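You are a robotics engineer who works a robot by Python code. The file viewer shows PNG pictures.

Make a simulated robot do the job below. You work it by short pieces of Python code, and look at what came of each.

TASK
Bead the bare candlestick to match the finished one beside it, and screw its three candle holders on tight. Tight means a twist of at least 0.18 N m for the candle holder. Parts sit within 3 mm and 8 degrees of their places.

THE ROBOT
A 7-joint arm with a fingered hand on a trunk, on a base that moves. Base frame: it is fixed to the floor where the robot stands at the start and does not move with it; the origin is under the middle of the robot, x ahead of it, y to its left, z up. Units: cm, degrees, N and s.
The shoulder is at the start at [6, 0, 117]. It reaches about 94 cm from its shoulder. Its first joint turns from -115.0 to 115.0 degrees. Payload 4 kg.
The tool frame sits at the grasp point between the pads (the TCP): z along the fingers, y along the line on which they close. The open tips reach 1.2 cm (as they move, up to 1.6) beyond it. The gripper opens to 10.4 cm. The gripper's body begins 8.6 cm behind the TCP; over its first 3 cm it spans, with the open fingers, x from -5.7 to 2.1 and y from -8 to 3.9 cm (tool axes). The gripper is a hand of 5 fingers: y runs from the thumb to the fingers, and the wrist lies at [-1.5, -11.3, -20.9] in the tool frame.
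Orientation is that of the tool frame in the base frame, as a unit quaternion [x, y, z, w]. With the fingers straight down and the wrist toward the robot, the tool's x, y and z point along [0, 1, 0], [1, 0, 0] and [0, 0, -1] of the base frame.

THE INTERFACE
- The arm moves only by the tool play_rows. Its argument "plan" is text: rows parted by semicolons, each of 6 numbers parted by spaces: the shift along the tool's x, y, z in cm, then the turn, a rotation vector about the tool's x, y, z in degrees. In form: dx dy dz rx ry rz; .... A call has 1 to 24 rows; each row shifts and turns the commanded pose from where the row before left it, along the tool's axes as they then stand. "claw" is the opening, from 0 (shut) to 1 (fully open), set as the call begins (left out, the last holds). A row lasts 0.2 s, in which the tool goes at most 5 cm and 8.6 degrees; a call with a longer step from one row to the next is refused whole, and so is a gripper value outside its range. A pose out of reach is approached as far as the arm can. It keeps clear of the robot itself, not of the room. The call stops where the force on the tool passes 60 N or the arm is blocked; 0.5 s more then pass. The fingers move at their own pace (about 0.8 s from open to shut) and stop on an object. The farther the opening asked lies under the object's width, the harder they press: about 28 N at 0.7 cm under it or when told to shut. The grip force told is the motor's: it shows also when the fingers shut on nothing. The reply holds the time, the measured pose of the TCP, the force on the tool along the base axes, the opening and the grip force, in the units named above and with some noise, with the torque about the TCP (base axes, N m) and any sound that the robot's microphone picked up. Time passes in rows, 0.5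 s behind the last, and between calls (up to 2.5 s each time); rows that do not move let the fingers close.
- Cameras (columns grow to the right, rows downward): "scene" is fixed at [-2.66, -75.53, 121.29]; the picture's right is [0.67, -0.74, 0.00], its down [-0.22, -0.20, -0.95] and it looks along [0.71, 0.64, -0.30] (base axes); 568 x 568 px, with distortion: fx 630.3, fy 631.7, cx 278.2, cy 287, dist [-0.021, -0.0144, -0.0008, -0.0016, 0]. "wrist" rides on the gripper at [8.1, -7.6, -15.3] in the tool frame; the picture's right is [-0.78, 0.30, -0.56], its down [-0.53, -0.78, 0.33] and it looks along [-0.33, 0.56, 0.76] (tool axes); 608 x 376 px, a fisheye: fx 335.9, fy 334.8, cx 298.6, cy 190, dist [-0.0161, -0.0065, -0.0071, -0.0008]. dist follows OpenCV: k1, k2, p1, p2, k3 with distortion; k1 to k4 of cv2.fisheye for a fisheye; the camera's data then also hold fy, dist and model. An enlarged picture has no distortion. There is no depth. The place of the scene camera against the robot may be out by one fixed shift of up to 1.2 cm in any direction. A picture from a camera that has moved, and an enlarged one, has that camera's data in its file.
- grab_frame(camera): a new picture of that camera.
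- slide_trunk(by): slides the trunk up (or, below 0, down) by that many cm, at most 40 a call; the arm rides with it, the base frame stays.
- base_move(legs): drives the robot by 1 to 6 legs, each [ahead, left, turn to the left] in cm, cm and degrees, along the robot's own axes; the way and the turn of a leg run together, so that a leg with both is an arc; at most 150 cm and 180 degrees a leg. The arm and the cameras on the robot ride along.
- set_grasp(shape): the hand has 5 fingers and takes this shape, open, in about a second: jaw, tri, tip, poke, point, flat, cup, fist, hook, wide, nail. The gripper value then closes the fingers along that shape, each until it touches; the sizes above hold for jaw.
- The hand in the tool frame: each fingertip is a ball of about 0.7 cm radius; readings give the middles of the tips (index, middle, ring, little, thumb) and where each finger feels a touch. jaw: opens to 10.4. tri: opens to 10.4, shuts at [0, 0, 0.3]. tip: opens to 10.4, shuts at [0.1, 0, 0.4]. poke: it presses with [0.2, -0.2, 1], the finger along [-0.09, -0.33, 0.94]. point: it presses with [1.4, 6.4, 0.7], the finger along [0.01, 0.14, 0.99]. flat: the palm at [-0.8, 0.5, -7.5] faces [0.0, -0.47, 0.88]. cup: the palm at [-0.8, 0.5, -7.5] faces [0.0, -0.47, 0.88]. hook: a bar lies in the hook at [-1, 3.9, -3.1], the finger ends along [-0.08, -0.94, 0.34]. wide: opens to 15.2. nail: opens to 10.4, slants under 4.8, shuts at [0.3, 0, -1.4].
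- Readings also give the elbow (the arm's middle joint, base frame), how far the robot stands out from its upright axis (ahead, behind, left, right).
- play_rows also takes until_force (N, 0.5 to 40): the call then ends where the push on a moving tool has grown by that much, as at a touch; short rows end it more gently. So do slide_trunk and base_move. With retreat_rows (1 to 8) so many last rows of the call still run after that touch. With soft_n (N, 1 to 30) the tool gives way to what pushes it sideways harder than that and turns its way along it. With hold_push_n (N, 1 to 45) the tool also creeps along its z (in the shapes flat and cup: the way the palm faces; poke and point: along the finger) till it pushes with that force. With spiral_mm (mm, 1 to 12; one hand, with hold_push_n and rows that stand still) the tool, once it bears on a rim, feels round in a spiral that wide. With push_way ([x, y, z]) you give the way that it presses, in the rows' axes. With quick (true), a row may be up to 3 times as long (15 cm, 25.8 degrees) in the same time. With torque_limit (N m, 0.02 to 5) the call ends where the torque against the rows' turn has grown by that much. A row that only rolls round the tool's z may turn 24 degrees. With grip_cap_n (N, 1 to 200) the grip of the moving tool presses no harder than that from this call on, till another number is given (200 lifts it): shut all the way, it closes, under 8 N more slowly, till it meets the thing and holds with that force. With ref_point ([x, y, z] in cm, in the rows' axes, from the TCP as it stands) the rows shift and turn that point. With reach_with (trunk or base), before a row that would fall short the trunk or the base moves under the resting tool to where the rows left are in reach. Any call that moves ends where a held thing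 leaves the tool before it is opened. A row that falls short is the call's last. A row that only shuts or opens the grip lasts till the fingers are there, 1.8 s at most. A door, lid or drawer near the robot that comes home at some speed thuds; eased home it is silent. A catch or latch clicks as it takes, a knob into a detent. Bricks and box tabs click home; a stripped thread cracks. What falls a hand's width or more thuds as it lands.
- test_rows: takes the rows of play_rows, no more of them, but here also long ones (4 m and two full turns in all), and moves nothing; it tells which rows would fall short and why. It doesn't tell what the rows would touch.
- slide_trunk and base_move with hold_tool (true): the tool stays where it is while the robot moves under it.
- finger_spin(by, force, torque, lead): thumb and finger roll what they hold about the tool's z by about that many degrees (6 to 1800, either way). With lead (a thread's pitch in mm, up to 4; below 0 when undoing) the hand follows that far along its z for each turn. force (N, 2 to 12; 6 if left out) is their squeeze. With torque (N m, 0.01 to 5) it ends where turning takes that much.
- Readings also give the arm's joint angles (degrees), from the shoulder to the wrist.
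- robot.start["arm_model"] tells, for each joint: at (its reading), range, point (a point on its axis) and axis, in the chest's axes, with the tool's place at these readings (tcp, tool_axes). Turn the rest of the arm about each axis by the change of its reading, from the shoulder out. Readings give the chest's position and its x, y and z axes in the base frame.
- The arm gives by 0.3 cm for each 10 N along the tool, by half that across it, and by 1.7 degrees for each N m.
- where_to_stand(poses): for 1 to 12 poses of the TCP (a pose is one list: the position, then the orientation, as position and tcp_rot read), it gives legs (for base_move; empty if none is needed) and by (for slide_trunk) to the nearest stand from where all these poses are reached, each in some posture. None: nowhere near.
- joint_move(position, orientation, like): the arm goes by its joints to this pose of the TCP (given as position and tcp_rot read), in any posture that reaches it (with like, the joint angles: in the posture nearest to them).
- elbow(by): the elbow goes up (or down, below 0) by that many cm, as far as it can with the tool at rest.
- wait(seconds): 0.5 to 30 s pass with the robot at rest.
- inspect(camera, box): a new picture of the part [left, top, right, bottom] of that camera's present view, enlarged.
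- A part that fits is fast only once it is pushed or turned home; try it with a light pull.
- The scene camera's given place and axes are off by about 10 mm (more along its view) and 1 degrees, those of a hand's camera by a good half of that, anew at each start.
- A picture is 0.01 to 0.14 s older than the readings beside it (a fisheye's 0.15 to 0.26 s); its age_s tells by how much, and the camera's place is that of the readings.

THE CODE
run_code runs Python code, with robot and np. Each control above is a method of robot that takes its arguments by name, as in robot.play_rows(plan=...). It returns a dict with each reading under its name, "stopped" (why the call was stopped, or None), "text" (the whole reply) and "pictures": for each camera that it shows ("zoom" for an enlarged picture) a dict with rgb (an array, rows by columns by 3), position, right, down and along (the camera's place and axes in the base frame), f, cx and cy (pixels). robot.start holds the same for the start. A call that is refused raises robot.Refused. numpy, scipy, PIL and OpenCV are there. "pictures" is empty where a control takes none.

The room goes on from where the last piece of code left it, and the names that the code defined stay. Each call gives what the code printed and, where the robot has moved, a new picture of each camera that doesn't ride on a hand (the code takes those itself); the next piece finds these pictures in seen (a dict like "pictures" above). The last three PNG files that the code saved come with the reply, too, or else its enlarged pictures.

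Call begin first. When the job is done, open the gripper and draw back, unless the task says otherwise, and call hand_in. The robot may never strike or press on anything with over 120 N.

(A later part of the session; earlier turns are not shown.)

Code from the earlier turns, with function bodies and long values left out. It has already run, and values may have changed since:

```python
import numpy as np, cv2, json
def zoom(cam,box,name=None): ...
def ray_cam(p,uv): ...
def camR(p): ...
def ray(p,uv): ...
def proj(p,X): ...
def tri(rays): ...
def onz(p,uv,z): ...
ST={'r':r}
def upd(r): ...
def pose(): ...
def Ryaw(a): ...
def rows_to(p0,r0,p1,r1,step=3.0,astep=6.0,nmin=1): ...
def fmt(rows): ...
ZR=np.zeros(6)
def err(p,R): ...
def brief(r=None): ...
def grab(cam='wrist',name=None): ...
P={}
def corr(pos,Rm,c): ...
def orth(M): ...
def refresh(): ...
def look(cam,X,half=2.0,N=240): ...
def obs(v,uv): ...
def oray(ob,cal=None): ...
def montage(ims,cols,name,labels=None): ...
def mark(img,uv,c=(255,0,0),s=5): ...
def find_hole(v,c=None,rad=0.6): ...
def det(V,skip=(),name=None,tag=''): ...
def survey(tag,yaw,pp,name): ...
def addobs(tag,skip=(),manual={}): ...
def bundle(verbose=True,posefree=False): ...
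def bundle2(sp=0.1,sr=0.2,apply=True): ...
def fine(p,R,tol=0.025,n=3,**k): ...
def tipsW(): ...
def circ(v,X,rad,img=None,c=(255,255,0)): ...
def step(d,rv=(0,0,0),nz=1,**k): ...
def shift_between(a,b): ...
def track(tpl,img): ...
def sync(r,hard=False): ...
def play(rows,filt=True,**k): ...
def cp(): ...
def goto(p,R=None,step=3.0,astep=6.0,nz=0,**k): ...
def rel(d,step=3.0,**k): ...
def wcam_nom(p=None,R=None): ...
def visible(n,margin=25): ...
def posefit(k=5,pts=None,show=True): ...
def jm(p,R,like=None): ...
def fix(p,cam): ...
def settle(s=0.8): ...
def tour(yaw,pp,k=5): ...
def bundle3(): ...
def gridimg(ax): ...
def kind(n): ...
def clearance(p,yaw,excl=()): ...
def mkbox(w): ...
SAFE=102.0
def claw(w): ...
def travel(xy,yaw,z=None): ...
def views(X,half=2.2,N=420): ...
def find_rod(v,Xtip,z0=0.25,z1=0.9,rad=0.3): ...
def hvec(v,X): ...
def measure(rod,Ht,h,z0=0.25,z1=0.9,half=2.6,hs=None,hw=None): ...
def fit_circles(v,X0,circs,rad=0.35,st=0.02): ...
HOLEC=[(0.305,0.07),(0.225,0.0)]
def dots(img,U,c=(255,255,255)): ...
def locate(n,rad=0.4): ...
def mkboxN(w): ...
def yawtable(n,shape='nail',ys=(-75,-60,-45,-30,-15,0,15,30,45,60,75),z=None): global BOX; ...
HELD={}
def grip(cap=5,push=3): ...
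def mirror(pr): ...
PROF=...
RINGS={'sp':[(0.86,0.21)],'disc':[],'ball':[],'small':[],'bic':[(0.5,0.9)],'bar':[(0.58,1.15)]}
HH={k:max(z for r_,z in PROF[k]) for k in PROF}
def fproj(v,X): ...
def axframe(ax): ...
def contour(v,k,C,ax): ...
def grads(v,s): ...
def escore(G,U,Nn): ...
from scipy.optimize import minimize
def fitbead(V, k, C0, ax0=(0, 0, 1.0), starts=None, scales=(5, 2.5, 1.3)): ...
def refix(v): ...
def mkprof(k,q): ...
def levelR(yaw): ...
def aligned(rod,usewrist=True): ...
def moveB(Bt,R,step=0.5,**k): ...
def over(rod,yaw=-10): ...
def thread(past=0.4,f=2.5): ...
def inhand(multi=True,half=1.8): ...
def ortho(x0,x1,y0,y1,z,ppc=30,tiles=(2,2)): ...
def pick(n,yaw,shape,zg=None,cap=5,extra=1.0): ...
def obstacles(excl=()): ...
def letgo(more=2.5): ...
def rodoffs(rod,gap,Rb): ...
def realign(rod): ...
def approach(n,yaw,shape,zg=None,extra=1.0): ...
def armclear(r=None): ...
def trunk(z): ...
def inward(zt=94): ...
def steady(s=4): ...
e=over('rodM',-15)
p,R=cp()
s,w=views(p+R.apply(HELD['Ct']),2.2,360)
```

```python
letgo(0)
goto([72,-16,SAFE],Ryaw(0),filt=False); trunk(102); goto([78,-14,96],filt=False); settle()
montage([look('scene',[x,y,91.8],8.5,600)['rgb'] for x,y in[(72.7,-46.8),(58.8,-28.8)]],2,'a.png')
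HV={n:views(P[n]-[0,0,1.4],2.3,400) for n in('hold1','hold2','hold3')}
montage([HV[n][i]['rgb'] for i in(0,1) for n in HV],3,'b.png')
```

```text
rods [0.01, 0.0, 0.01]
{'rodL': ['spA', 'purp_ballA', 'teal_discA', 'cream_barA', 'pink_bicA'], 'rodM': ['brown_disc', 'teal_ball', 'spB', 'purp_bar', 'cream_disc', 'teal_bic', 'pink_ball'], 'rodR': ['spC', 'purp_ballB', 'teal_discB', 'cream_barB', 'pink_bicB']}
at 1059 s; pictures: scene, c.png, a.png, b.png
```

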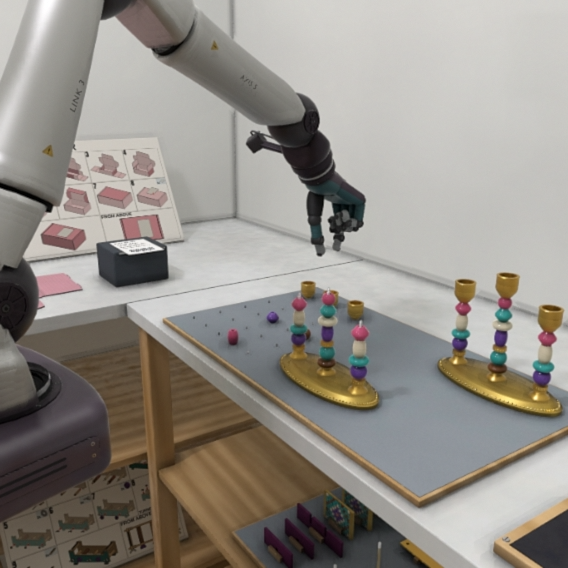

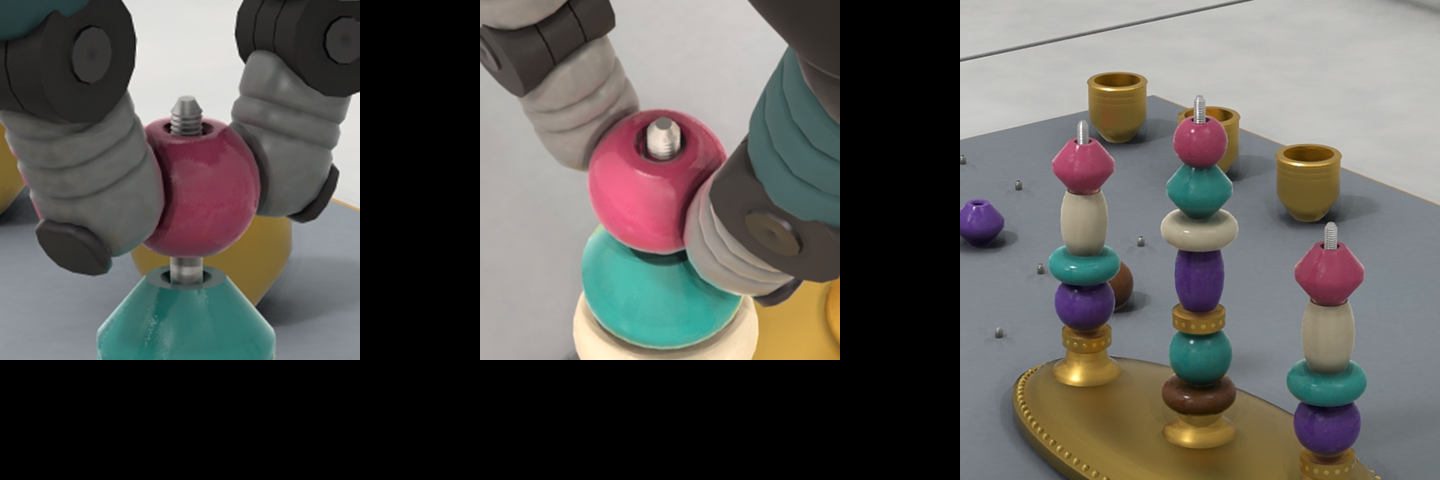

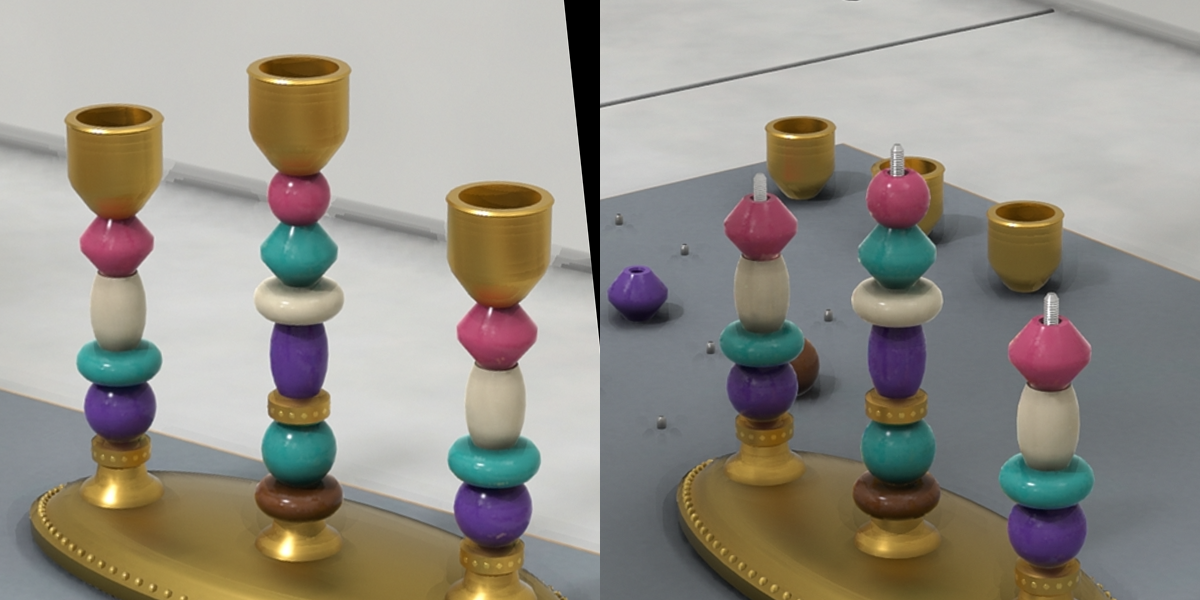

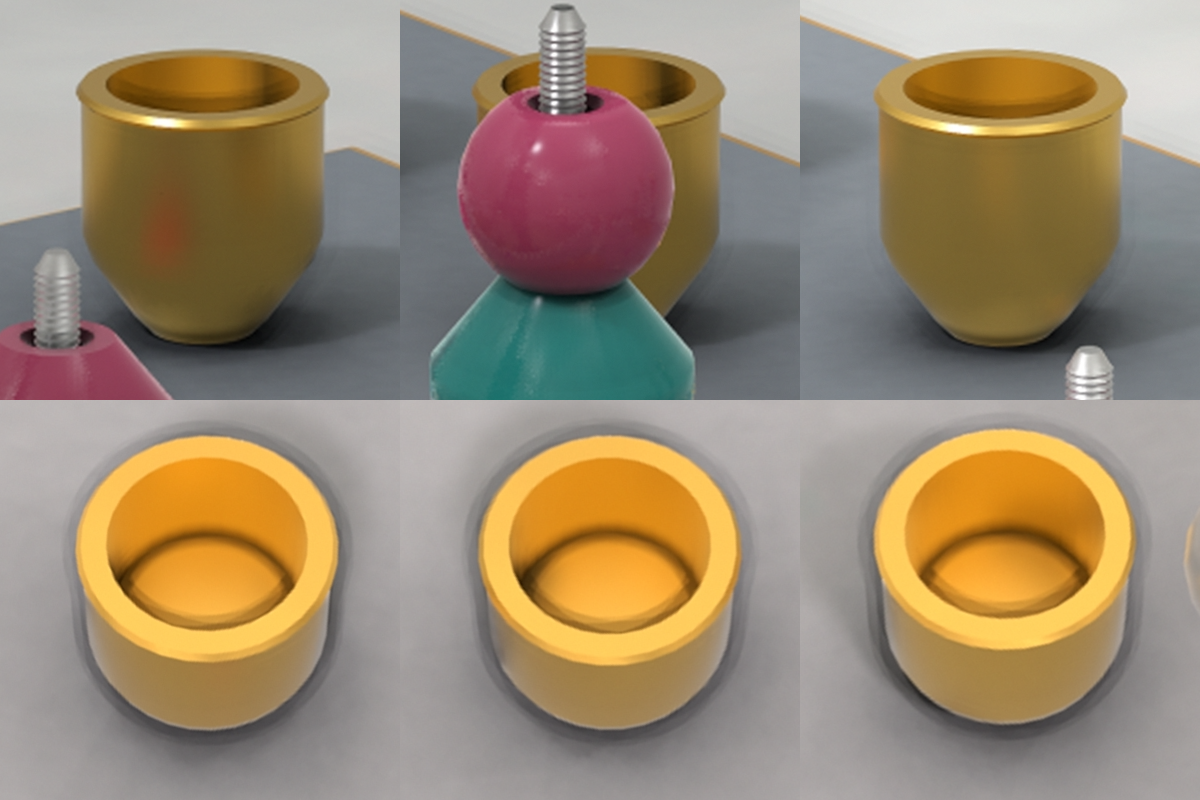

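```python
def seth(q):
    h,Rr,Rc,zc,rb,ri=q
    PROF['hold']=[(Rr-0.05,h),(Rr,h-0.07),(Rc,zc),(rb,-h)];RINGS['hold']=[(ri,h),(Rr-0.06,h)];HH['hold']=h
q=np.array([1.44,1.46,1.4,-0.45,0.6,1.12]);seth(q)
for it in range(2):
    Cs={}
    for n in('hold1','hold3'):
        C,ax,sc,im=fitbead(HV[n],'hold',P[n]-[0,0,HH['hold']]); Cs[n]=C
    x=np.r_[q,Cs['hold1'],Cs['hold3'],0,0]
    for s in(2.2,1.3):
        G={n:[grads(v,s) for v in HV[n]] for n in Cs}
        def f(x):
            seth(x[:6]); return -sum(escore(G[n][i],*contour(HV[n][i],'hold',x[6+3*j:9+3*j]+(x[12+j]*HV[n][0]['down'] if i==0 else 0),np.array([0,0,1.]))) for j,n in enumerate(Cs) for i in(0,1))
        x=minimize(f,x,method='Powell',options=dict(direc=np.eye(14)*0.02,maxfev=3000)).x
    q=x[:6];seth(q);print(q,x[6:])
ims=[]
for n in HV:
    C,ax,sc,im=fitbead(HV[n],'hold',P[n]-[0,0,HH['hold']]); print(n,C,np.degrees(ax[:2]),sc,C+[0,0,HH['hold']]-P[n]); ims+=im
montage(ims[0::2]+ims[1::2],3,'a.png')
```

```text
[ 1.374  1.448  1.353 -0.53   0.792  1.11 ] [ 85.39   -3.762  84.444  81.884 -17.26   84.504  -0.017   0.041]
[ 1.375  1.448  1.358 -0.515  0.792  1.11 ] [ 85.386  -3.763  84.451  81.887 -17.261  84.497  -0.01    0.036]
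hold1 [85.387 -3.764 84.448] [-0.     0.104] 3.777618777137879 [-0.059 -0.087  0.007]
hold2 [ 83.627 -10.515  84.494] [-0.02   0.276] 3.424299676592004 [-0.127 -0.074  0.077]
hold3 [ 81.883 -17.26   84.503] [0.073 0.07 ] 3.85237398837087 [-0.043 -0.036  0.025]
at 1059 s; pictures: a.png
```

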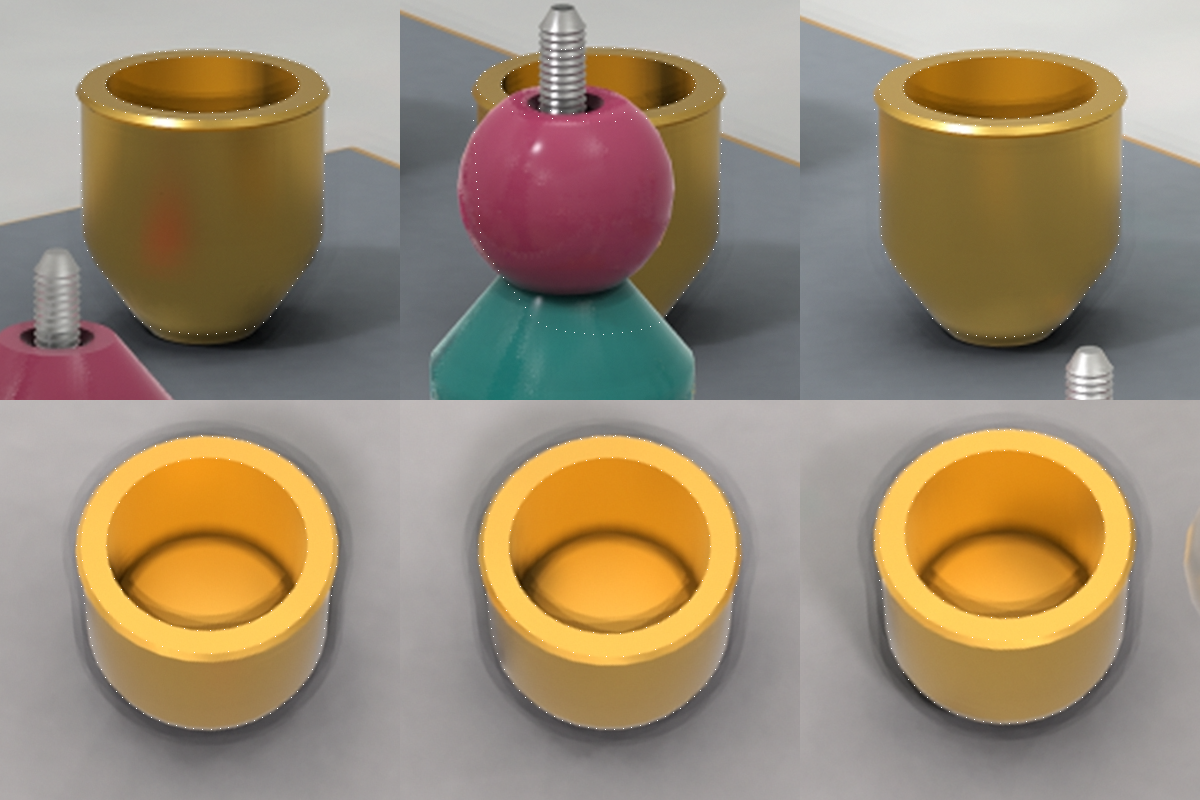

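```python
PROF['hold']=[(1.40,1.45),(1.448,1.38),(1.37,-0.44),(0.79,-1.30),(0.62,-1.45)];RINGS['hold']=[(1.11,1.45),(1.39,1.45)];HH['hold']=1.45
P['hold1']=np.array([85.39,-3.76,85.85]);P['hold2']=np.array([83.63,-10.51,85.85]);P['hold3']=np.array([81.88,-17.26,85.85])
def locate(n,rad=0.4):
    hd=kind(n)=='hold'
    v=look('wrist',P[n],2,320); uv,sc,U=fit_circles(v,P[n],[(1.11,0),(1.40,0)] if hd else HOLEC,rad); X=onz(v,uv,P[n][2]); return X,dots(v['rgb'],U),sc
yawtable('hold3','tip',z=85.25)
def pickh(n,yaw,cap=8):
    approach(n,yaw,'tip',85.25,1.0); grip(cap)
    f=np.array(ST['r']['fingertips']); mid=(f[0]+f[4])/2
    HELD['Ct']=np.array([HELD['Ht'][0],mid[1],HELD['Ht'][2]+1.45]); HELD['at']=np.array([0,0,-1.])
    C,ax,i1=inhand(True,2.4); montage(i1,2,'b.png')
pickh('hold3',-15)
```

```text
hold3 tip -75:1.3 hold2| -60:2.4 hold2| -45:3.6 hold2| -30:3.7 pin| -15:3.7 pin| 0:3.9 hold2| 15:3.3 hold2| 30:2.4 hold2| 45:1.7 hold2| 60:1.2 hold2| 75:1.3 hold2|
hold3 hover offset [0. 0. 0.] score 11.1 [-9.8, 40.5, -14.4, 84.9, -2.0, 19.8, 18.4]
  low offset [0.077 0.069] score 11.6
  low offset [-0.034  0.022]
{'clock': 1077.8, 'position': [81.84, -17.19, 85.21], 'tcp_rot': [0.793, 0.609, 0.0, -0.001], 'force': [0.2, 0.5, 0.1], 'mean force': [-0.08, -0.14, 0.03], 'wrist_torque': [0.01, -0.01, -0.01], 'width': 2.59, 'finger_force': 3.5} tips [0.01, 1.81, 0.34] [0.01, -2.14, 0.28] {'touch': [[0.09, 1.39, 0.37], None, None, None, [-0.03, -1.52, 0.21]]}
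{'clock': 1080.1, 'position': [81.88, -17.27, 86.91], 'tcp_rot': [0.793, 0.609, 0.0, -0.001], 'force': [-0.1, -0.7, -0.4], 'mean force': [0.14, -0.07, -0.51], 'wrist_torque': [0.01, 0.02, 0.01], 'width': 2.59, 'finger_force': 3.4} tips [0.01, 1.81, 0.34] [0.01, -2.14, 0.28] {'touch': [[0.19, 1.32, 0.41], None, None, None, [-0.03, -1.54, 0.18]]}
  in hand centre [ 0.03  -0.026  0.885] axis(tool) deg [ 0.044 -0.472] world tilt [-0.444  0.165] score 3.73
at 1080 s; pictures: scene, a.png, b.png
```

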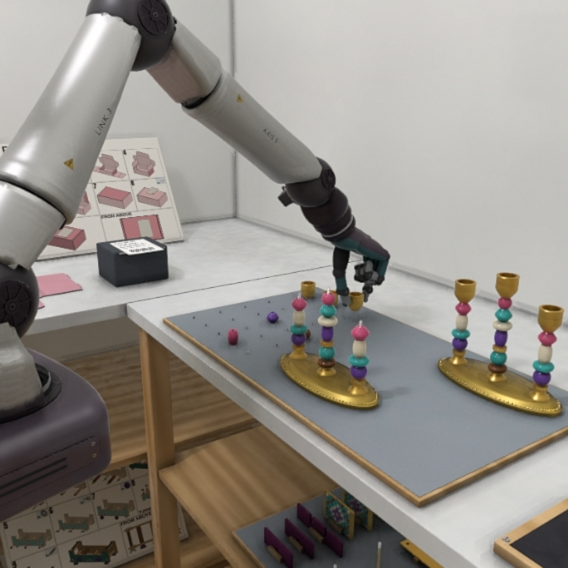

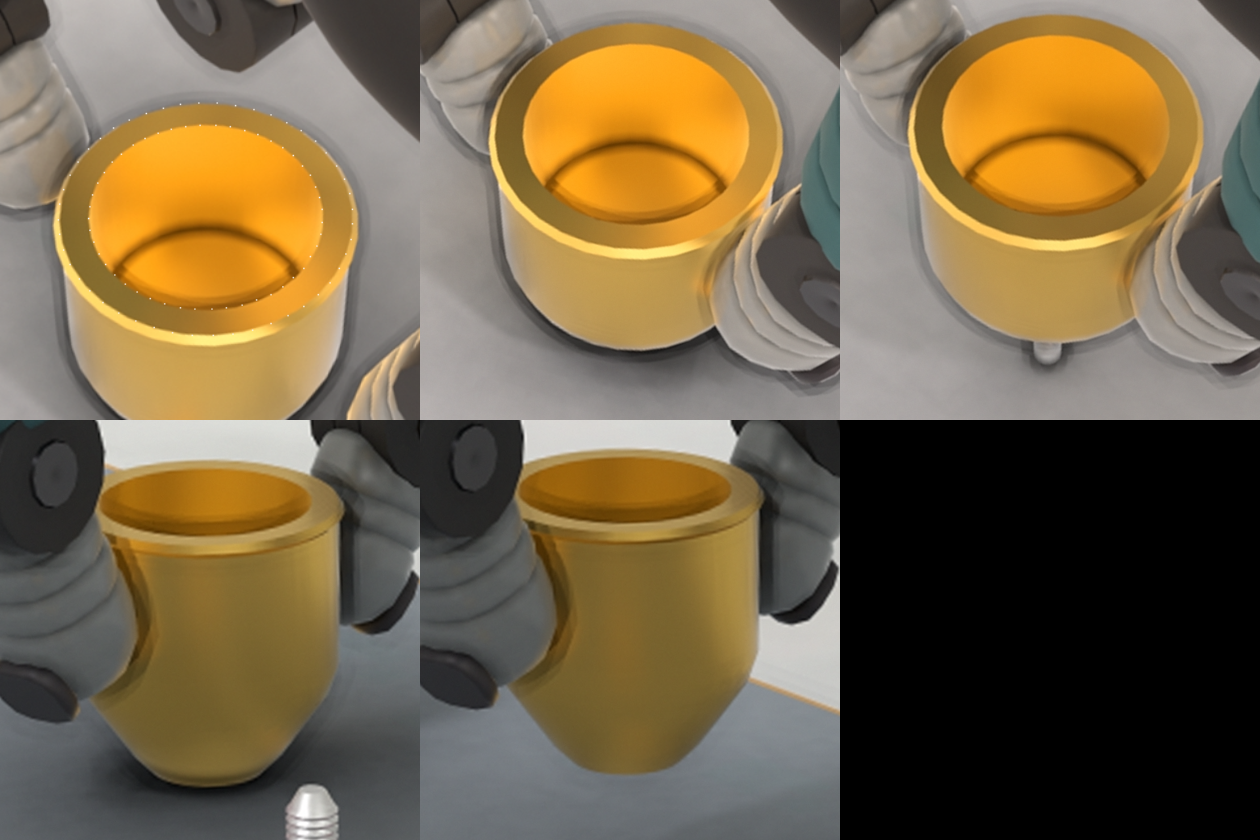

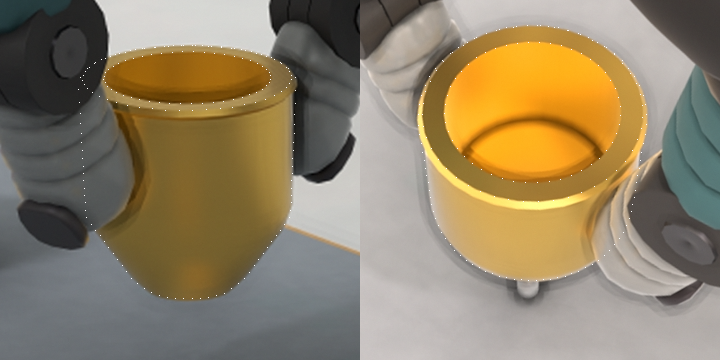

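```python
SAFE=104.0
play([ZR]*5,claw=0.0,grip_cap_n=9); settle(); brief()
def rodoffs(rod,gap,Rb):
    out=[]
    v=look('scene',P[rod]-[0,0,0.3],1.3,260); out.append((hvec(v,P[rod]),*find_rod(v,P[rod],0.2,0.55,0.12),v,0.2,0.55))
    v=look('wrist',P[rod]-[0,0,0.3],1.3,260); out.append((hvec(v,P[rod]),*find_rod(v,P[rod],0.2,0.55,0.16),v,0.2,0.55))
    return out
def overh(rod,yaw=-10):
    k='hold'; HELD.pop('drw',None)
    R=levelR(yaw); T=P[rod]+[0,0,2.0]-R.apply(HELD['Ct']-HH[k]*HELD['at'])
    goto([*T[:2],SAFE],R,step=2.5,astep=5,filt=False); jm([*T[:2],SAFE],R)
    moveB(P[rod]+[0,0,2.0],R,1.0); settle(); print(ST['r']['joint angles'],ST['r']['width'])
    e,gap,B,ims=aligned(rod)
    if np.degrees(np.arccos(cp()[1].apply(HELD['at'])[2]))>0.7: R=levelR(yaw)
    moveB(np.r_[B[:2]-e,P[rod][2]+0.9],R); settle()
    e,gap,B,ims2=aligned(rod)
    for i in range(3):
        if np.linalg.norm(e)<0.045: break
        rel(np.r_[-0.7*e,0],filt=False); settle(); e,gap,B,ims2=aligned(rod)
    HELD.update(e=e,gap=gap,rod=rod); montage(ims+ims2,4,'b.png'); return np.linalg.norm(e)
inward(95)
overh('rodR',10)
```

```text
{'clock': 1081.9, 'position': [81.88, -17.27, 86.91], 'tcp_rot': [0.793, 0.609, 0.0, -0.001], 'force': [0.5, 0.3, -0.7], 'mean force': [-0.02, 0.27, -0.14], 'wrist_torque': [0.04, 0.03, 0.01], 'width': 2.46, 'finger_force': 3.8} tips [0.08, 1.94, 0.37] [-0.06, -2.03, 0.37] {'touch': [[0.12, 1.41, 0.42], None, None, None, [0.0, -1.42, 0.29]]}
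[1.9, 9.0, -10.4, 88.6, 3.5, 45.6, -3.4]
[21.5, 3.4, -19.2, 104.5, 36.5, 52.8, -67.8] 2.4
  in hand centre [ 0.109 -0.057  0.87 ] axis(tool) deg [-0.2    0.179] world tilt [ 0.683 -0.127] score 3.19
  gap 2.02 rod offs [(-0.02, 73), (-0.04, 120)] xy err [-0.079  0.04 ]
  in hand centre [ 0.095 -0.039  0.902] axis(tool) deg [-0.149  0.151] world tilt [ 0.647 -0.083] score 3.20
  gap 0.87 rod offs [(-0.02, 73), (-0.03, 78)] xy err [ 0.029 -0.006]
at 1097 s; pictures: scene, b.png
```

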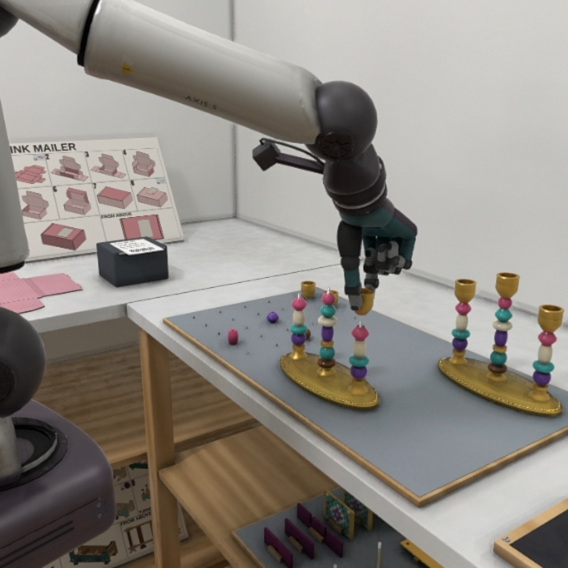

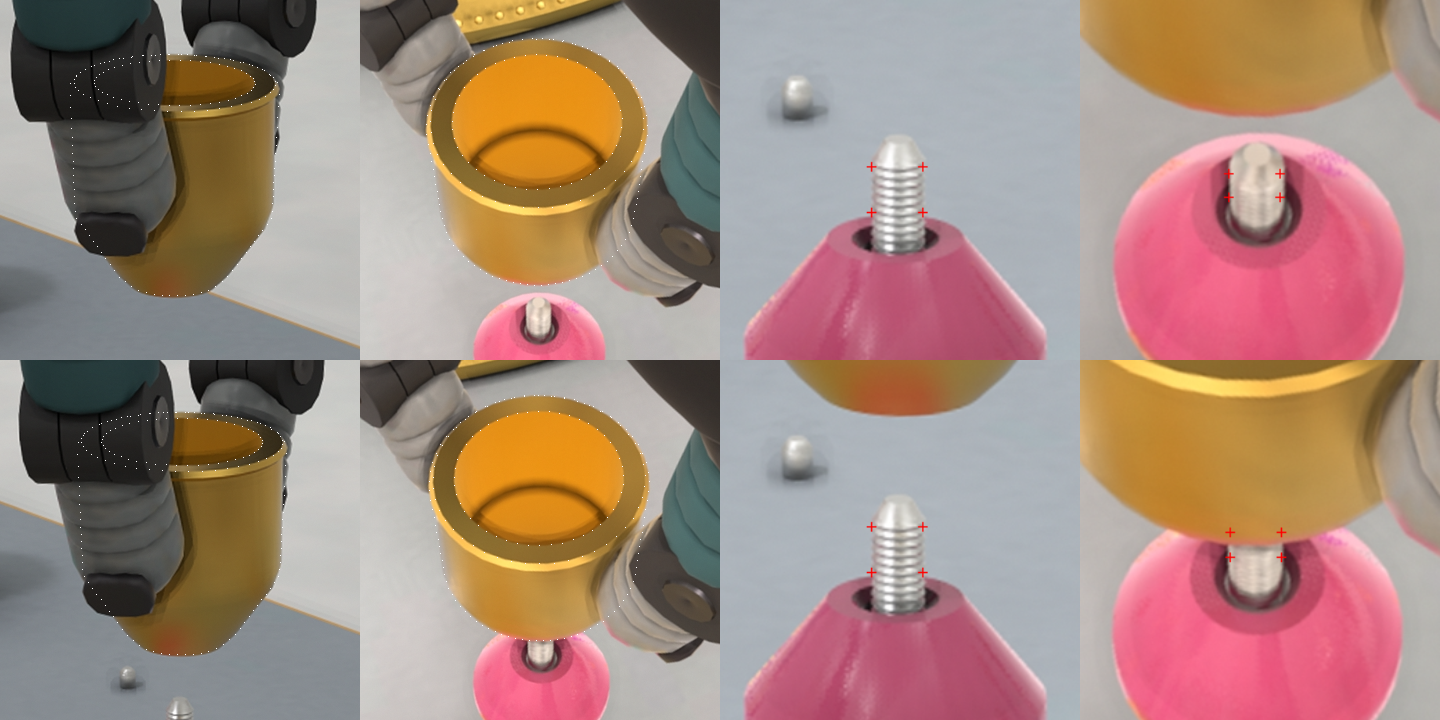

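```python
def hview(name='a.png',half=2.6):
    p,R=cp(); s,w=views(np.r_[P[HELD['rod']][:2],P[HELD['rod']][2]+0.9],half,460); montage([s['rgb'],w['rgb']],2,name); return s,w
z0=cp()[0][2]; gap=HELD['gap']
rel([0,0,-(gap-0.15)],step=0.25,filt=False)
for i in range(10):
    rel([0,0,-0.08],filt=False); r=upd(robot.wait(seconds=1.0)); print('depth %.2f'%(z0-cp()[0][2]-gap),r['mean force'],r['finger_force'],r.get('touch'))
    if r['mean force'][2]>1.0: break
refresh(); hview(); C,ax,i1=inhand(True,2.4); print('bottom vs tip',C-1.45*ax-P['rodR'])
```

```text
depth -0.07 [0.08, 0.18, -0.38] 4.1 [[0.05, 1.37, 0.37], None, None, None, [0.14, -1.46, 0.28]]
depth 0.01 [-0.28, 0.02, -0.37] 3.6 [[0.11, 1.43, 0.4], None, None, None, [0.08, -1.42, 0.23]]
depth 0.09 [-0.2, -0.01, -0.51] 3.9 [[0.12, 1.42, 0.33], None, None, None, [0.07, -1.39, 0.29]]
depth 0.17 [0.16, 0.16, -0.35] 3.8 [[0.05, 1.36, 0.43], None, None, None, [0.07, -1.37, 0.36]]
depth 0.25 [0.13, -0.12, -0.65] 3.9 [[0.12, 1.37, 0.35], None, None, None, [0.06, -1.47, 0.32]]
depth 0.33 [-0.17, -0.05, -0.41] 3.6 [[0.11, 1.25, 0.42], None, None, None, [0.09, -1.42, 0.31]]
depth 0.41 [-0.17, -0.23, -0.57] 4.1 [[0.07, 1.34, 0.38], None, None, None, [0.16, -1.56, 0.24]]
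depth 0.49 [-0.54, -0.11, -1.81] 4.2 [[0.05, 1.35, 0.38], None, None, None, [-0.01, -1.45, 0.27]]
depth 0.57 [-1.41, -0.01, 0.11] 3.9 [[0.03, 1.28, 0.35], None, None, None, [0.0, -1.5, 0.36]]
depth 0.65 [0.04, -0.63, 1.97] 8.5 [[0.1, 1.38, 0.39], None, None, None, [-0.05, -1.44, 0.31]]
  in hand centre [ 0.108 -0.077  0.758] axis(tool) deg [-0.057 -0.089] world tilt [ 0.394 -0.033] score 3.21
bottom vs tip [ 0.007  0.03  -0.506]
at 1112 s; pictures: scene, a.png
```

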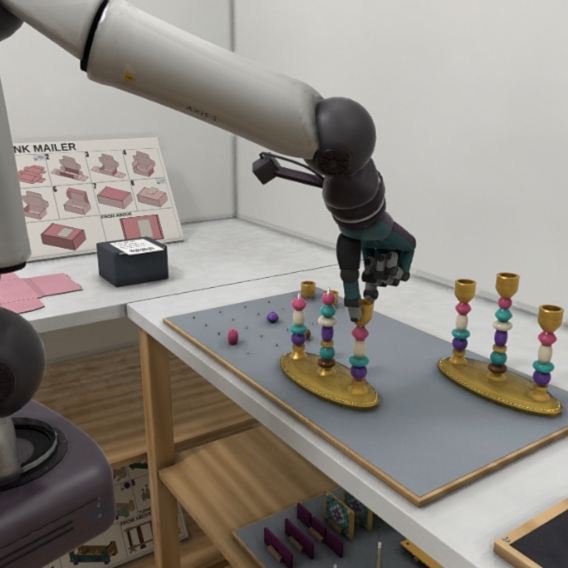

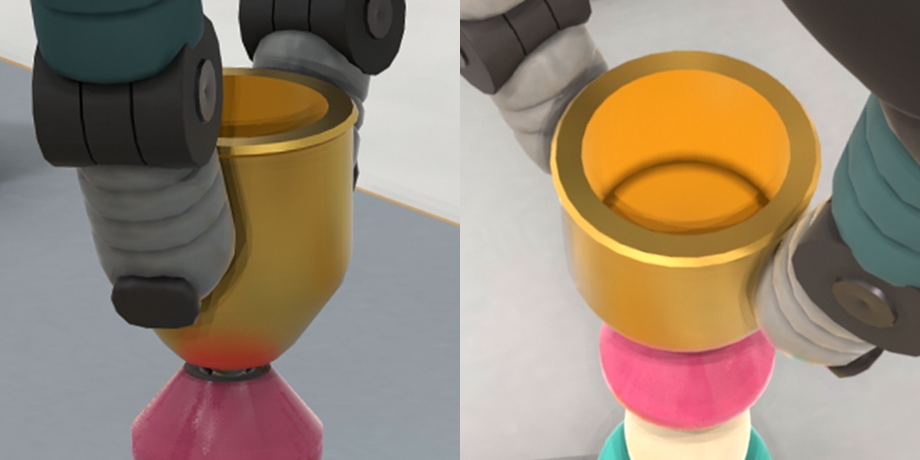

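```python
def gapview(rod):
    return look('scene',P[rod]-[0,0,0.55],0.9,300)['rgb']
def holdz(rod):
    # holder's pose from the scene camera alone, its xy held on the rod
    v=look('scene',P[rod]+[0,0,0.9],2.2,440); G=grads(v,1.5); zs=np.arange(-0.95,-0.2,0.005); r_=hvec(v,P[rod]); best=(-9,)
    for dx in np.arange(-0.3,0.31,0.02):
        for z in zs[::4]:
            s=escore(G,*contour(v,'hold',P[rod]+r_*dx+[0,0,z+1.45],np.array([0,0,1.])))
            if s>best[0]: best=(s,dx,z)
    x=minimize(lambda x:-escore(G,*contour(v,'hold',P[rod]+r_*x[0]+[0,0,x[1]+1.45],np.array([0,0,1.])+r_*x[2])),[best[1],best[2],0],method='Nelder-Mead',options=dict(initial_simplex=np.array([best[1],best[2],0])+np.r_[np.zeros((1,3)),np.eye(3)*0.015])).x
    print('  holder: side %.3f  bottom-tip %.3f tilt %.1f'%(x[0],x[1],np.degrees(x[2]))); return x
rel([0,0,0.08],filt=False); settle(); brief(); g0=gapview('rodR'); holdz('rodR')
def spin(**k):
    r=upd(robot.finger_spin(**k)); sync(r,True)
    print({a:b for a,b in r.items() if a not in('text','pictures','fingertips','joint angles','elbow','trunk travel left (down, up)','robot x, y, heading','stands out','chest position','chest axes','tcp_rot','shape')}); return r
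r=spin(by=360,lead=0.7,torque=0.1); print(r['text']); settle(); g1=gapview('rodR'); holdz('rodR')
s,w=hview('b.png'); montage([g0,g1],2,'a.png')
```

```text
{'clock': 1113.1, 'position': [57.13, -35.32, 95.66], 'tcp_rot': [0.643, 0.765, -0.004, -0.002], 'force': [-2.2, -1.5, 1.2], 'mean force': [-0.87, -1.04, 1.64], 'wrist_torque': [0.0, 0.01, -0.02], 'width': 2.29, 'finger_force': 9.2} tips [0.0, 1.74, 0.39] [0.07, -2.0, 0.27] {'touch': [[0.08, 1.28, 0.42], None, None, None, [0.05, -1.51, 0.26]]}
  holder: side -0.005  bottom-tip -0.523 tilt 0.0
{'stopped': None, 'clock': 1131.7, 'position': [57.16, -35.24, 95.53], 'force': [0.1, -0.4, -0.8], 'wrist_torque': [-0.01, -0.01, 0.0], 'width': 3.11, 'finger_force': 0.0, 'fingers rolled': 357.0, 'strokes': 9}
clock: 1131.7
position: [57.16, -35.24, 95.53]
tcp_rot: [0.643, 0.765, -0.004, -0.002]
force: [0.1, -0.4, -0.8]
wrist_torque: [-0.01, -0.01, 0.0]
width: 3.11
finger_force: 0.0
shape: tip
fingertips: [[0.56, 2.23, 0.39], [-0.78, -0.3, -5.13], [-2.59, -0.61, -5.96], [-3.77, -0.74, -6.48], [-0.54, -2.39, 0.29]]
joint angles: [21.9, 5.2, -19.0, 107.2, 39.4, 49.6, -71.6]
elbow: [22.08, -17.38, 129.67]
trunk travel left (down, up): [-53.0, 46.0]
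robot x, y, heading: [13.05, -16.03, 0.3]
stands out: [48.8, 27.6, 27.6, 28.5]
chest position: [13.06, -15.97, 94.93]
chest axes: [[1.0, 0.0007, -0.0007], [-0.0007, 1.0, -0.0001], [0.0007, 0.0001, 1.0]]
fingers rolled: 357.0
strokes: 9
  holder: side -0.023  bottom-tip -0.619 tilt -0.0
at 1132 s; pictures: scene, b.png, a.png
```

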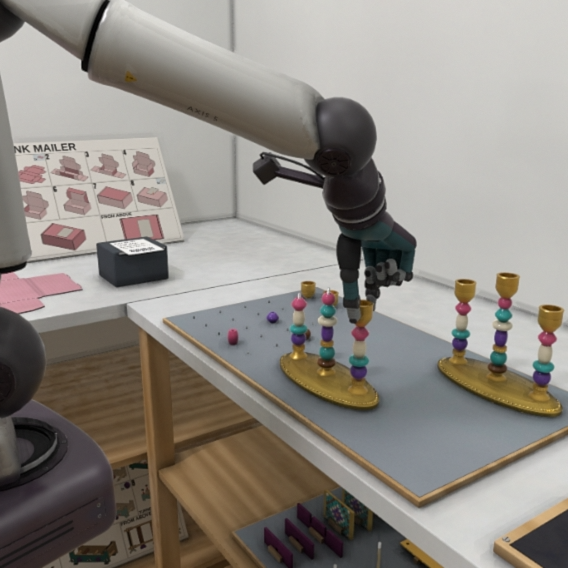

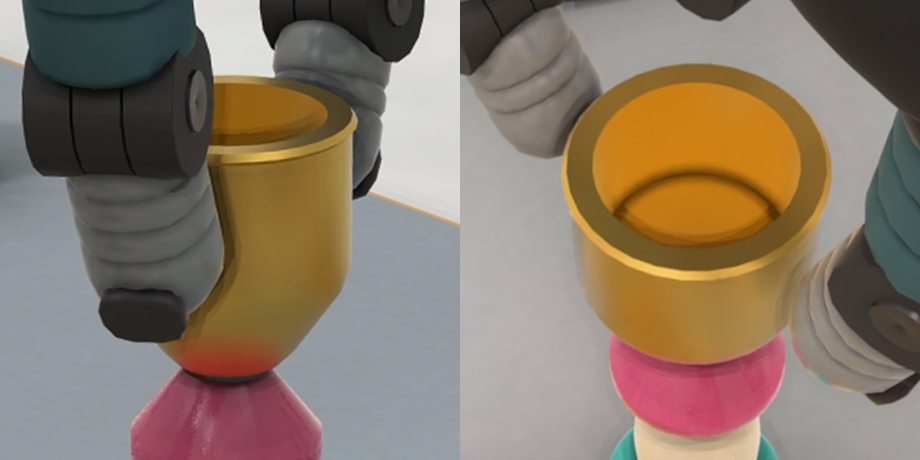

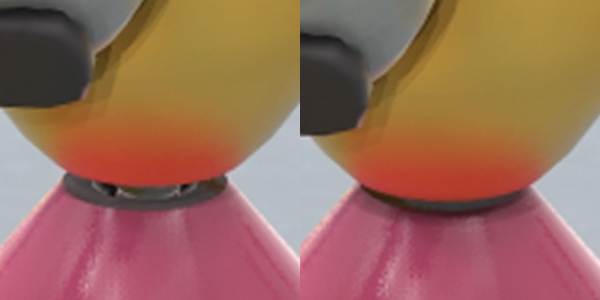

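```python
BREF=look('scene',[58.8,-28.8,84.5],9,900)
def basemove():
    v=look('scene',[58.8,-28.8,84.5],9,900); out=[]
    for q in('rodL','rodM','rodR'):
        u=proj(BREF,np.r_[P0[q][:2],84.9])[0].astype(int); tpl=BREF['rgb'][u[1]-30:u[1]+50,u[0]-70:u[0]+70]
        u1,sc=track(tpl,v['rgb']); out.append((np.round((u1-[u[0]-70,u[1]-30])/50,3).tolist(),round(float(sc),2)))
    print('  base shift (cm right,down):',out)
P0={q:P[q].copy() for q in('rodL','rodM','rodR')}
r=spin(by=720,lead=1.0,torque=0.08); settle(); g1=gapview('rodR'); holdz('rodR'); basemove()
s,w=hview('b.png'); montage([g0,g1],2,'a.png')
```

```text
{'stopped': 'the twist at the wrist rose to the torque asked for', 'clock': 1170.7, 'position': [57.26, -35.31, 95.34], 'force': [-1.1, -0.6, 1.1], 'mean force': [-0.53, -0.12, 0.08], 'wrist_torque': [-0.03, 0.0, 0.01], 'width': 3.1, 'finger_force': 0.1, 'fingers rolled': 701.0, 'strokes': 18}
  holder: side -0.046  bottom-tip -0.798 tilt -0.3
  base shift (cm right,down): [([-0.0, 0.001], 1.0), ([-0.012, 0.005], 1.0), ([-0.029, 0.013], 0.99)]
at 1172 s; pictures: scene, b.png, a.png
```

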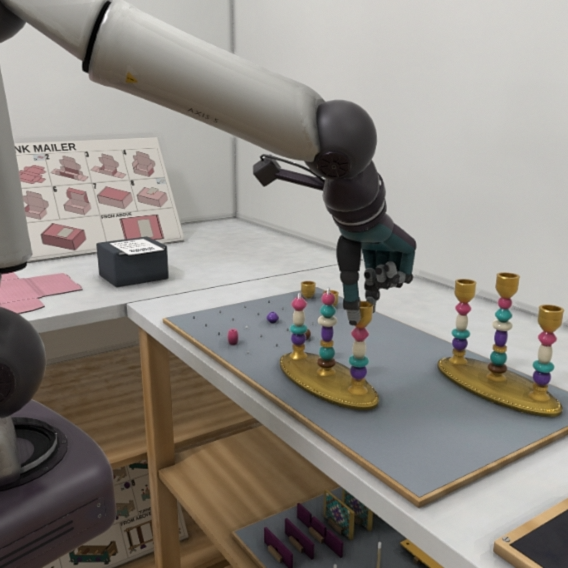

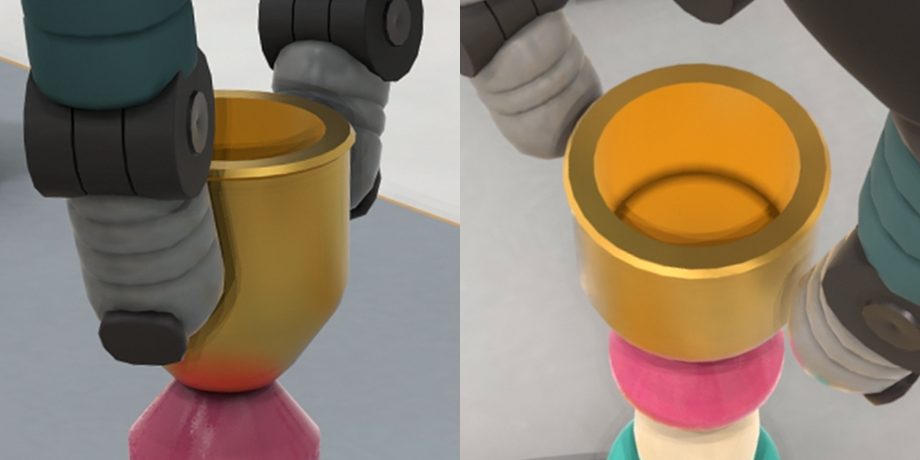

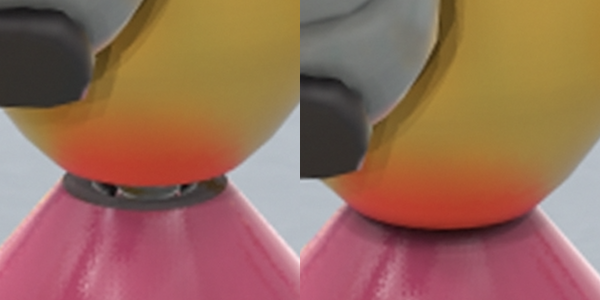

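```python
def torque(n=6):
    T=[];F=[]
    for i in range(n):
        r=upd(robot.wait(seconds=0.5)); T.append(r['wrist_torque']);F.append(r['mean force'])
    return np.mean(T,0),np.mean(F,0)
def centre():
    settle(); p,R=cp(); C,ax,i1=inhand(True,2.4); 
    d=C-p-R.apply([0.05,-0.05,0]); print('  centre by',d[:2]); return C,d
HELD['Ct']=np.array([0.08,-0.07,0.8]);HELD['at']=cp()[1].inv().apply([0,0,1.])
C,d=centre()
if np.linalg.norm(d[:2])>0.05: rel(np.r_[d[:2],0],filt=False); C,d=centre()
T0,F0=torque(10); print('zero',T0,F0)
play([ZR]*4,claw=0.0,grip_cap_n=6); r=play([ZR]*8,claw=0.0,grip_cap_n=28); T,F=torque(); print(T-T0,F-F0); brief(); basemove()
```

```text
in hand centre [ 0.204 -0.251  0.67 ] axis(tool) deg [-0.348  0.267] world tilt [ 0.808 -0.254] score 3.00
  centre by [-0.23   0.117]
  in hand centre [ 0.026 -0.058  0.678] axis(tool) deg [-0.576  0.261] world tilt [ 0.841 -0.48 ] score 2.99
  centre by [-0.01  -0.026]
zero [-0.005  0.008  0.002] [-0.038 -0.052  0.134]
[-0.01  -0.035 -0.022] [-0.695  0.074  0.031]
{'clock': 1185.5, 'position': [56.94, -35.09, 95.34], 'tcp_rot': [0.643, 0.765, -0.002, -0.002], 'force': [-0.5, -0.1, -0.7], 'mean force': [-0.62, 0.27, 0.17], 'wrist_torque': [-0.02, -0.03, -0.01], 'width': 1.85, 'finger_force': 28.5} tips [-0.01, 1.8, 0.38] [0.01, -1.68, 0.33] {'touch': [[0.04, 1.56, 0.39], None, None, None, [-0.05, -1.28, 0.32]]}
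  base shift (cm right,down): [([-0.0, 0.001], 1.0), ([-0.009, 0.004], 1.0), ([-0.025, 0.012], 0.99)]
at 1185 s; pictures: scene, 2003_zoom.png, 2004_zoom.png, 2023_zoom.png
```

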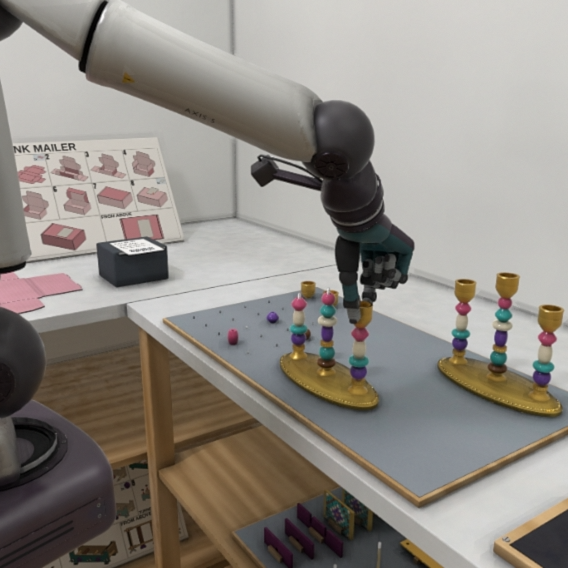

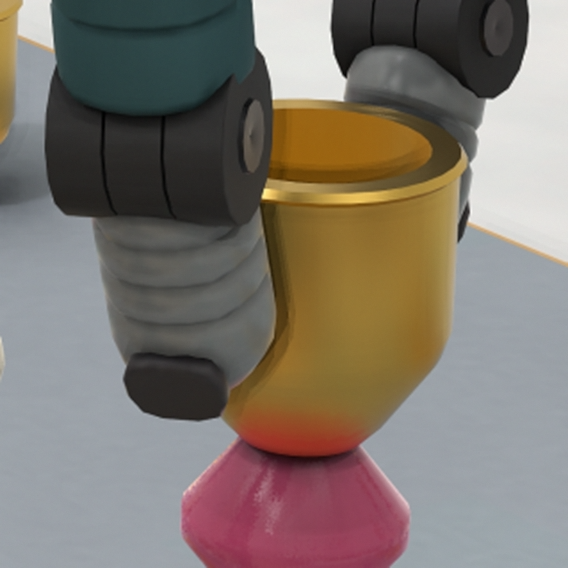

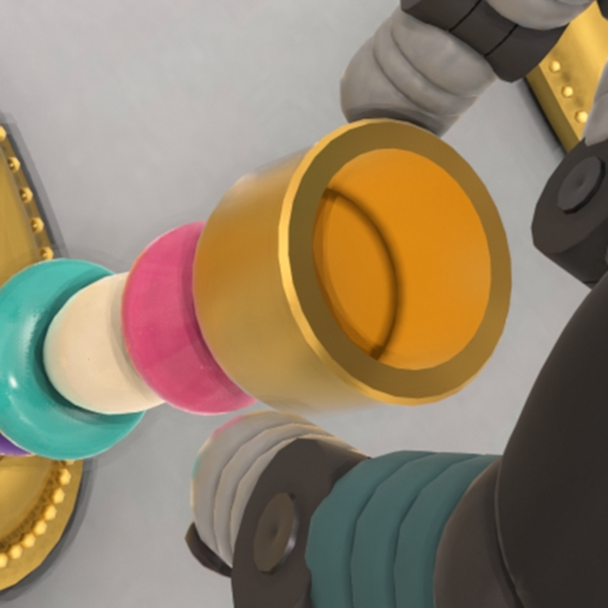

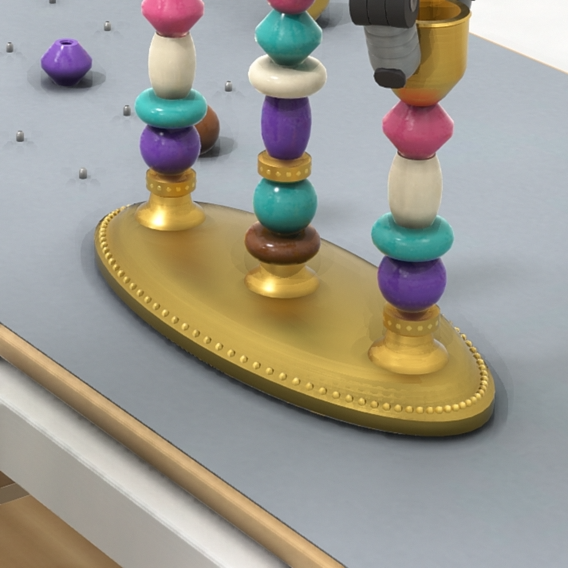

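```python
def baseshift():
    v=look('scene',[58.8,-28.8,84.5],9,900); out=[]
    for q in('rodL','rodM','rodR'):
        u=proj(BREF,np.r_[P0[q][:2],84.9])[0].astype(int); tpl=BREF['rgb'][u[1]-30:u[1]+50,u[0]-70:u[0]+70]
        u1,sc=track(tpl,v['rgb']); out.append((u1-[u[0]-70,u[1]-30])/50)
    return np.array(out)
def press(N):
    for i in range(8):
        T,F=torque(2); f=F[2]-F0[2]
        if f>N-1.2: break
        rel([0,0,-min(0.12,0.025*(N-f))],filt=False)
    print('  push',F-F0,ST['r']['finger_force'],ST['r'].get('touch'))
def tighten(target=0.24,st=3,nmax=14):
    b0=baseshift(); tot=0
    for i in range(nmax):
        play([np.r_[0,0,0,0,0,st/2]]*2,filt=False,ref_point=[0.03,-0.02,0]); tot+=st; T,F=torque(5); b=baseshift()-b0; r=ST['r']; tz=(T-T0)[2]
        print(tot,'Tz %.3f'%tz,'F',F-F0,'grip',r['finger_force'],'tips',r['fingertips'][0][0],r['fingertips'][4][0],'base',b[:,0],{k:r[k] for k in r if 'sound' in k})
        if abs(tz)>=target or np.abs(b).max()>0.25: break
    return tz
press(8)
tighten()
s,w=hview('b.png')
```

```text
push [-1.957  0.417  8.776] 27.7 [[0.02, 1.44, 0.37], None, None, None, [-0.05, -1.35, 0.27]]
3 Tz 0.030 F [-0.606  1.548  6.888] grip 28.1 tips -0.01 -0.06 base [0.003 0.004 0.006] {}
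6 Tz 0.088 F [0.024 0.002 7.174] grip 27.8 tips 0.16 -0.01 base [0.005 0.005 0.004] {}
9 Tz 0.092 F [ 1.226 -0.256  6.09 ] grip 28.0 tips -0.01 0.05 base [ 0.005  0.002 -0.007] {}
12 Tz 0.090 F [0.84  0.072 6.78 ] grip 28.7 tips -0.01 0.05 base [ 0.006  0.001 -0.01 ] {}
15 Tz 0.070 F [ 0.344 -0.192  6.57 ] grip 28.4 tips -0.01 0.04 base [ 0.006  0.    -0.013] {}
18 Tz 0.084 F [1.006 0.266 6.136] grip 27.6 tips -0.01 0.04 base [ 0.007 -0.001 -0.016] {}
21 Tz 0.088 F [-0.07   0.694  6.94 ] grip 27.9 tips -0.01 0.04 base [ 0.01  -0.001 -0.016] {}
24 Tz 0.114 F [-0.32   0.58   6.774] grip 28.2 tips -0.01 0.07 base [ 0.013  0.001 -0.012] {}
27 Tz 0.086 F [-0.812 -0.322  6.138] grip 28.1 tips -0.01 -0.03 base [ 0.014  0.002 -0.01 ] {}
30 Tz 0.066 F [0.08  1.042 6.47 ] grip 28.0 tips -0.01 -0.03 base [ 0.017  0.004 -0.005] {}
33 Tz 0.084 F [0.608 0.332 6.204] grip 28.0 tips -0.01 -0.03 base [ 0.018  0.003 -0.004] {}
36 Tz 0.114 F [-0.416  1.026  6.652] grip 28.4 tips -0.01 0.18 base [0.022 0.006 0.001] {}
39 Tz 0.106 F [-0.88   0.68   6.684] grip 27.8 tips -0.01 0.07 base [0.027 0.008 0.005] {}
42 Tz 0.100 F [ 0.592 -0.41   6.178] grip 27.9 tips -0.01 -0.03 base [0.027 0.006 0.003] {}
at 1245 s; pictures: scene, b.png
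```

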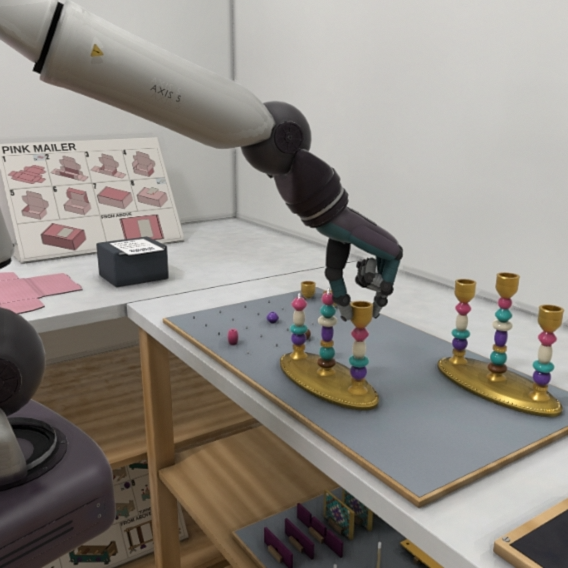

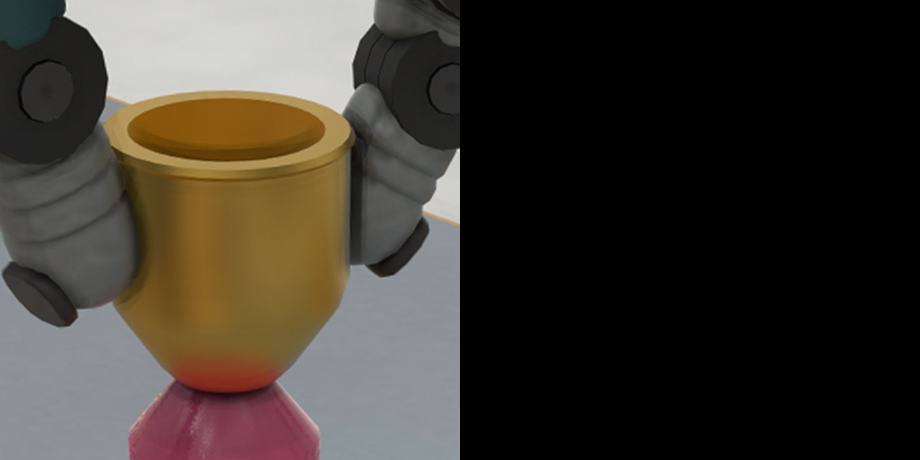

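```python
holdz('rodR')
tighten(st=8,nmax=8); print(ST['r']['joint angles'],ST['r']['elbow'])
holdz('rodR'); settle(); s,w=hview('b.png')
```

```text
holder: side -0.044  bottom-tip -0.802 tilt 0.0
8 Tz 0.128 F [1.644 0.464 6.334] grip 27.9 tips -0.01 -0.03 base [ 0.002 -0.003 -0.001] {}
16 Tz 0.122 F [ 0.924 -1.248  6.338] grip 27.7 tips -0.01 -0.05 base [ 0.001 -0.009 -0.013] {}
24 Tz 0.134 F [-0.054 -1.41   6.586] grip 28.0 tips -0.01 0.04 base [ 0.    -0.014 -0.024] {}
32 Tz 0.150 F [-0.882  0.69   6.774] grip 28.0 tips -0.01 0.11 base [ 0.004 -0.013 -0.028] {}
40 Tz 0.152 F [ 0.354 -0.882  6.434] grip 28.2 tips -0.01 0.15 base [ 0.004 -0.015 -0.039] {}
48 Tz 0.142 F [ 0.45  -0.712  7.08 ] grip 27.0 tips -0.01 0.07 base [ 0.004 -0.017 -0.051] {}
56 Tz 0.150 F [ 1.092 -1.21   7.376] grip 28.2 tips -0.01 0.15 base [ 0.004 -0.022 -0.065] {}
64 Tz 0.154 F [ 0.81  -0.714  6.676] grip 27.9 tips 0.08 0.03 base [ 0.006 -0.027 -0.079] {}
[7.1, 9.8, -5.1, 102.6, -39.3, 68.6, 98.9] [25.18, -16.71, 129.63]
  holder: side -0.090  bottom-tip -0.820 tilt -0.0
at 1274 s; pictures: scene, b.png
```

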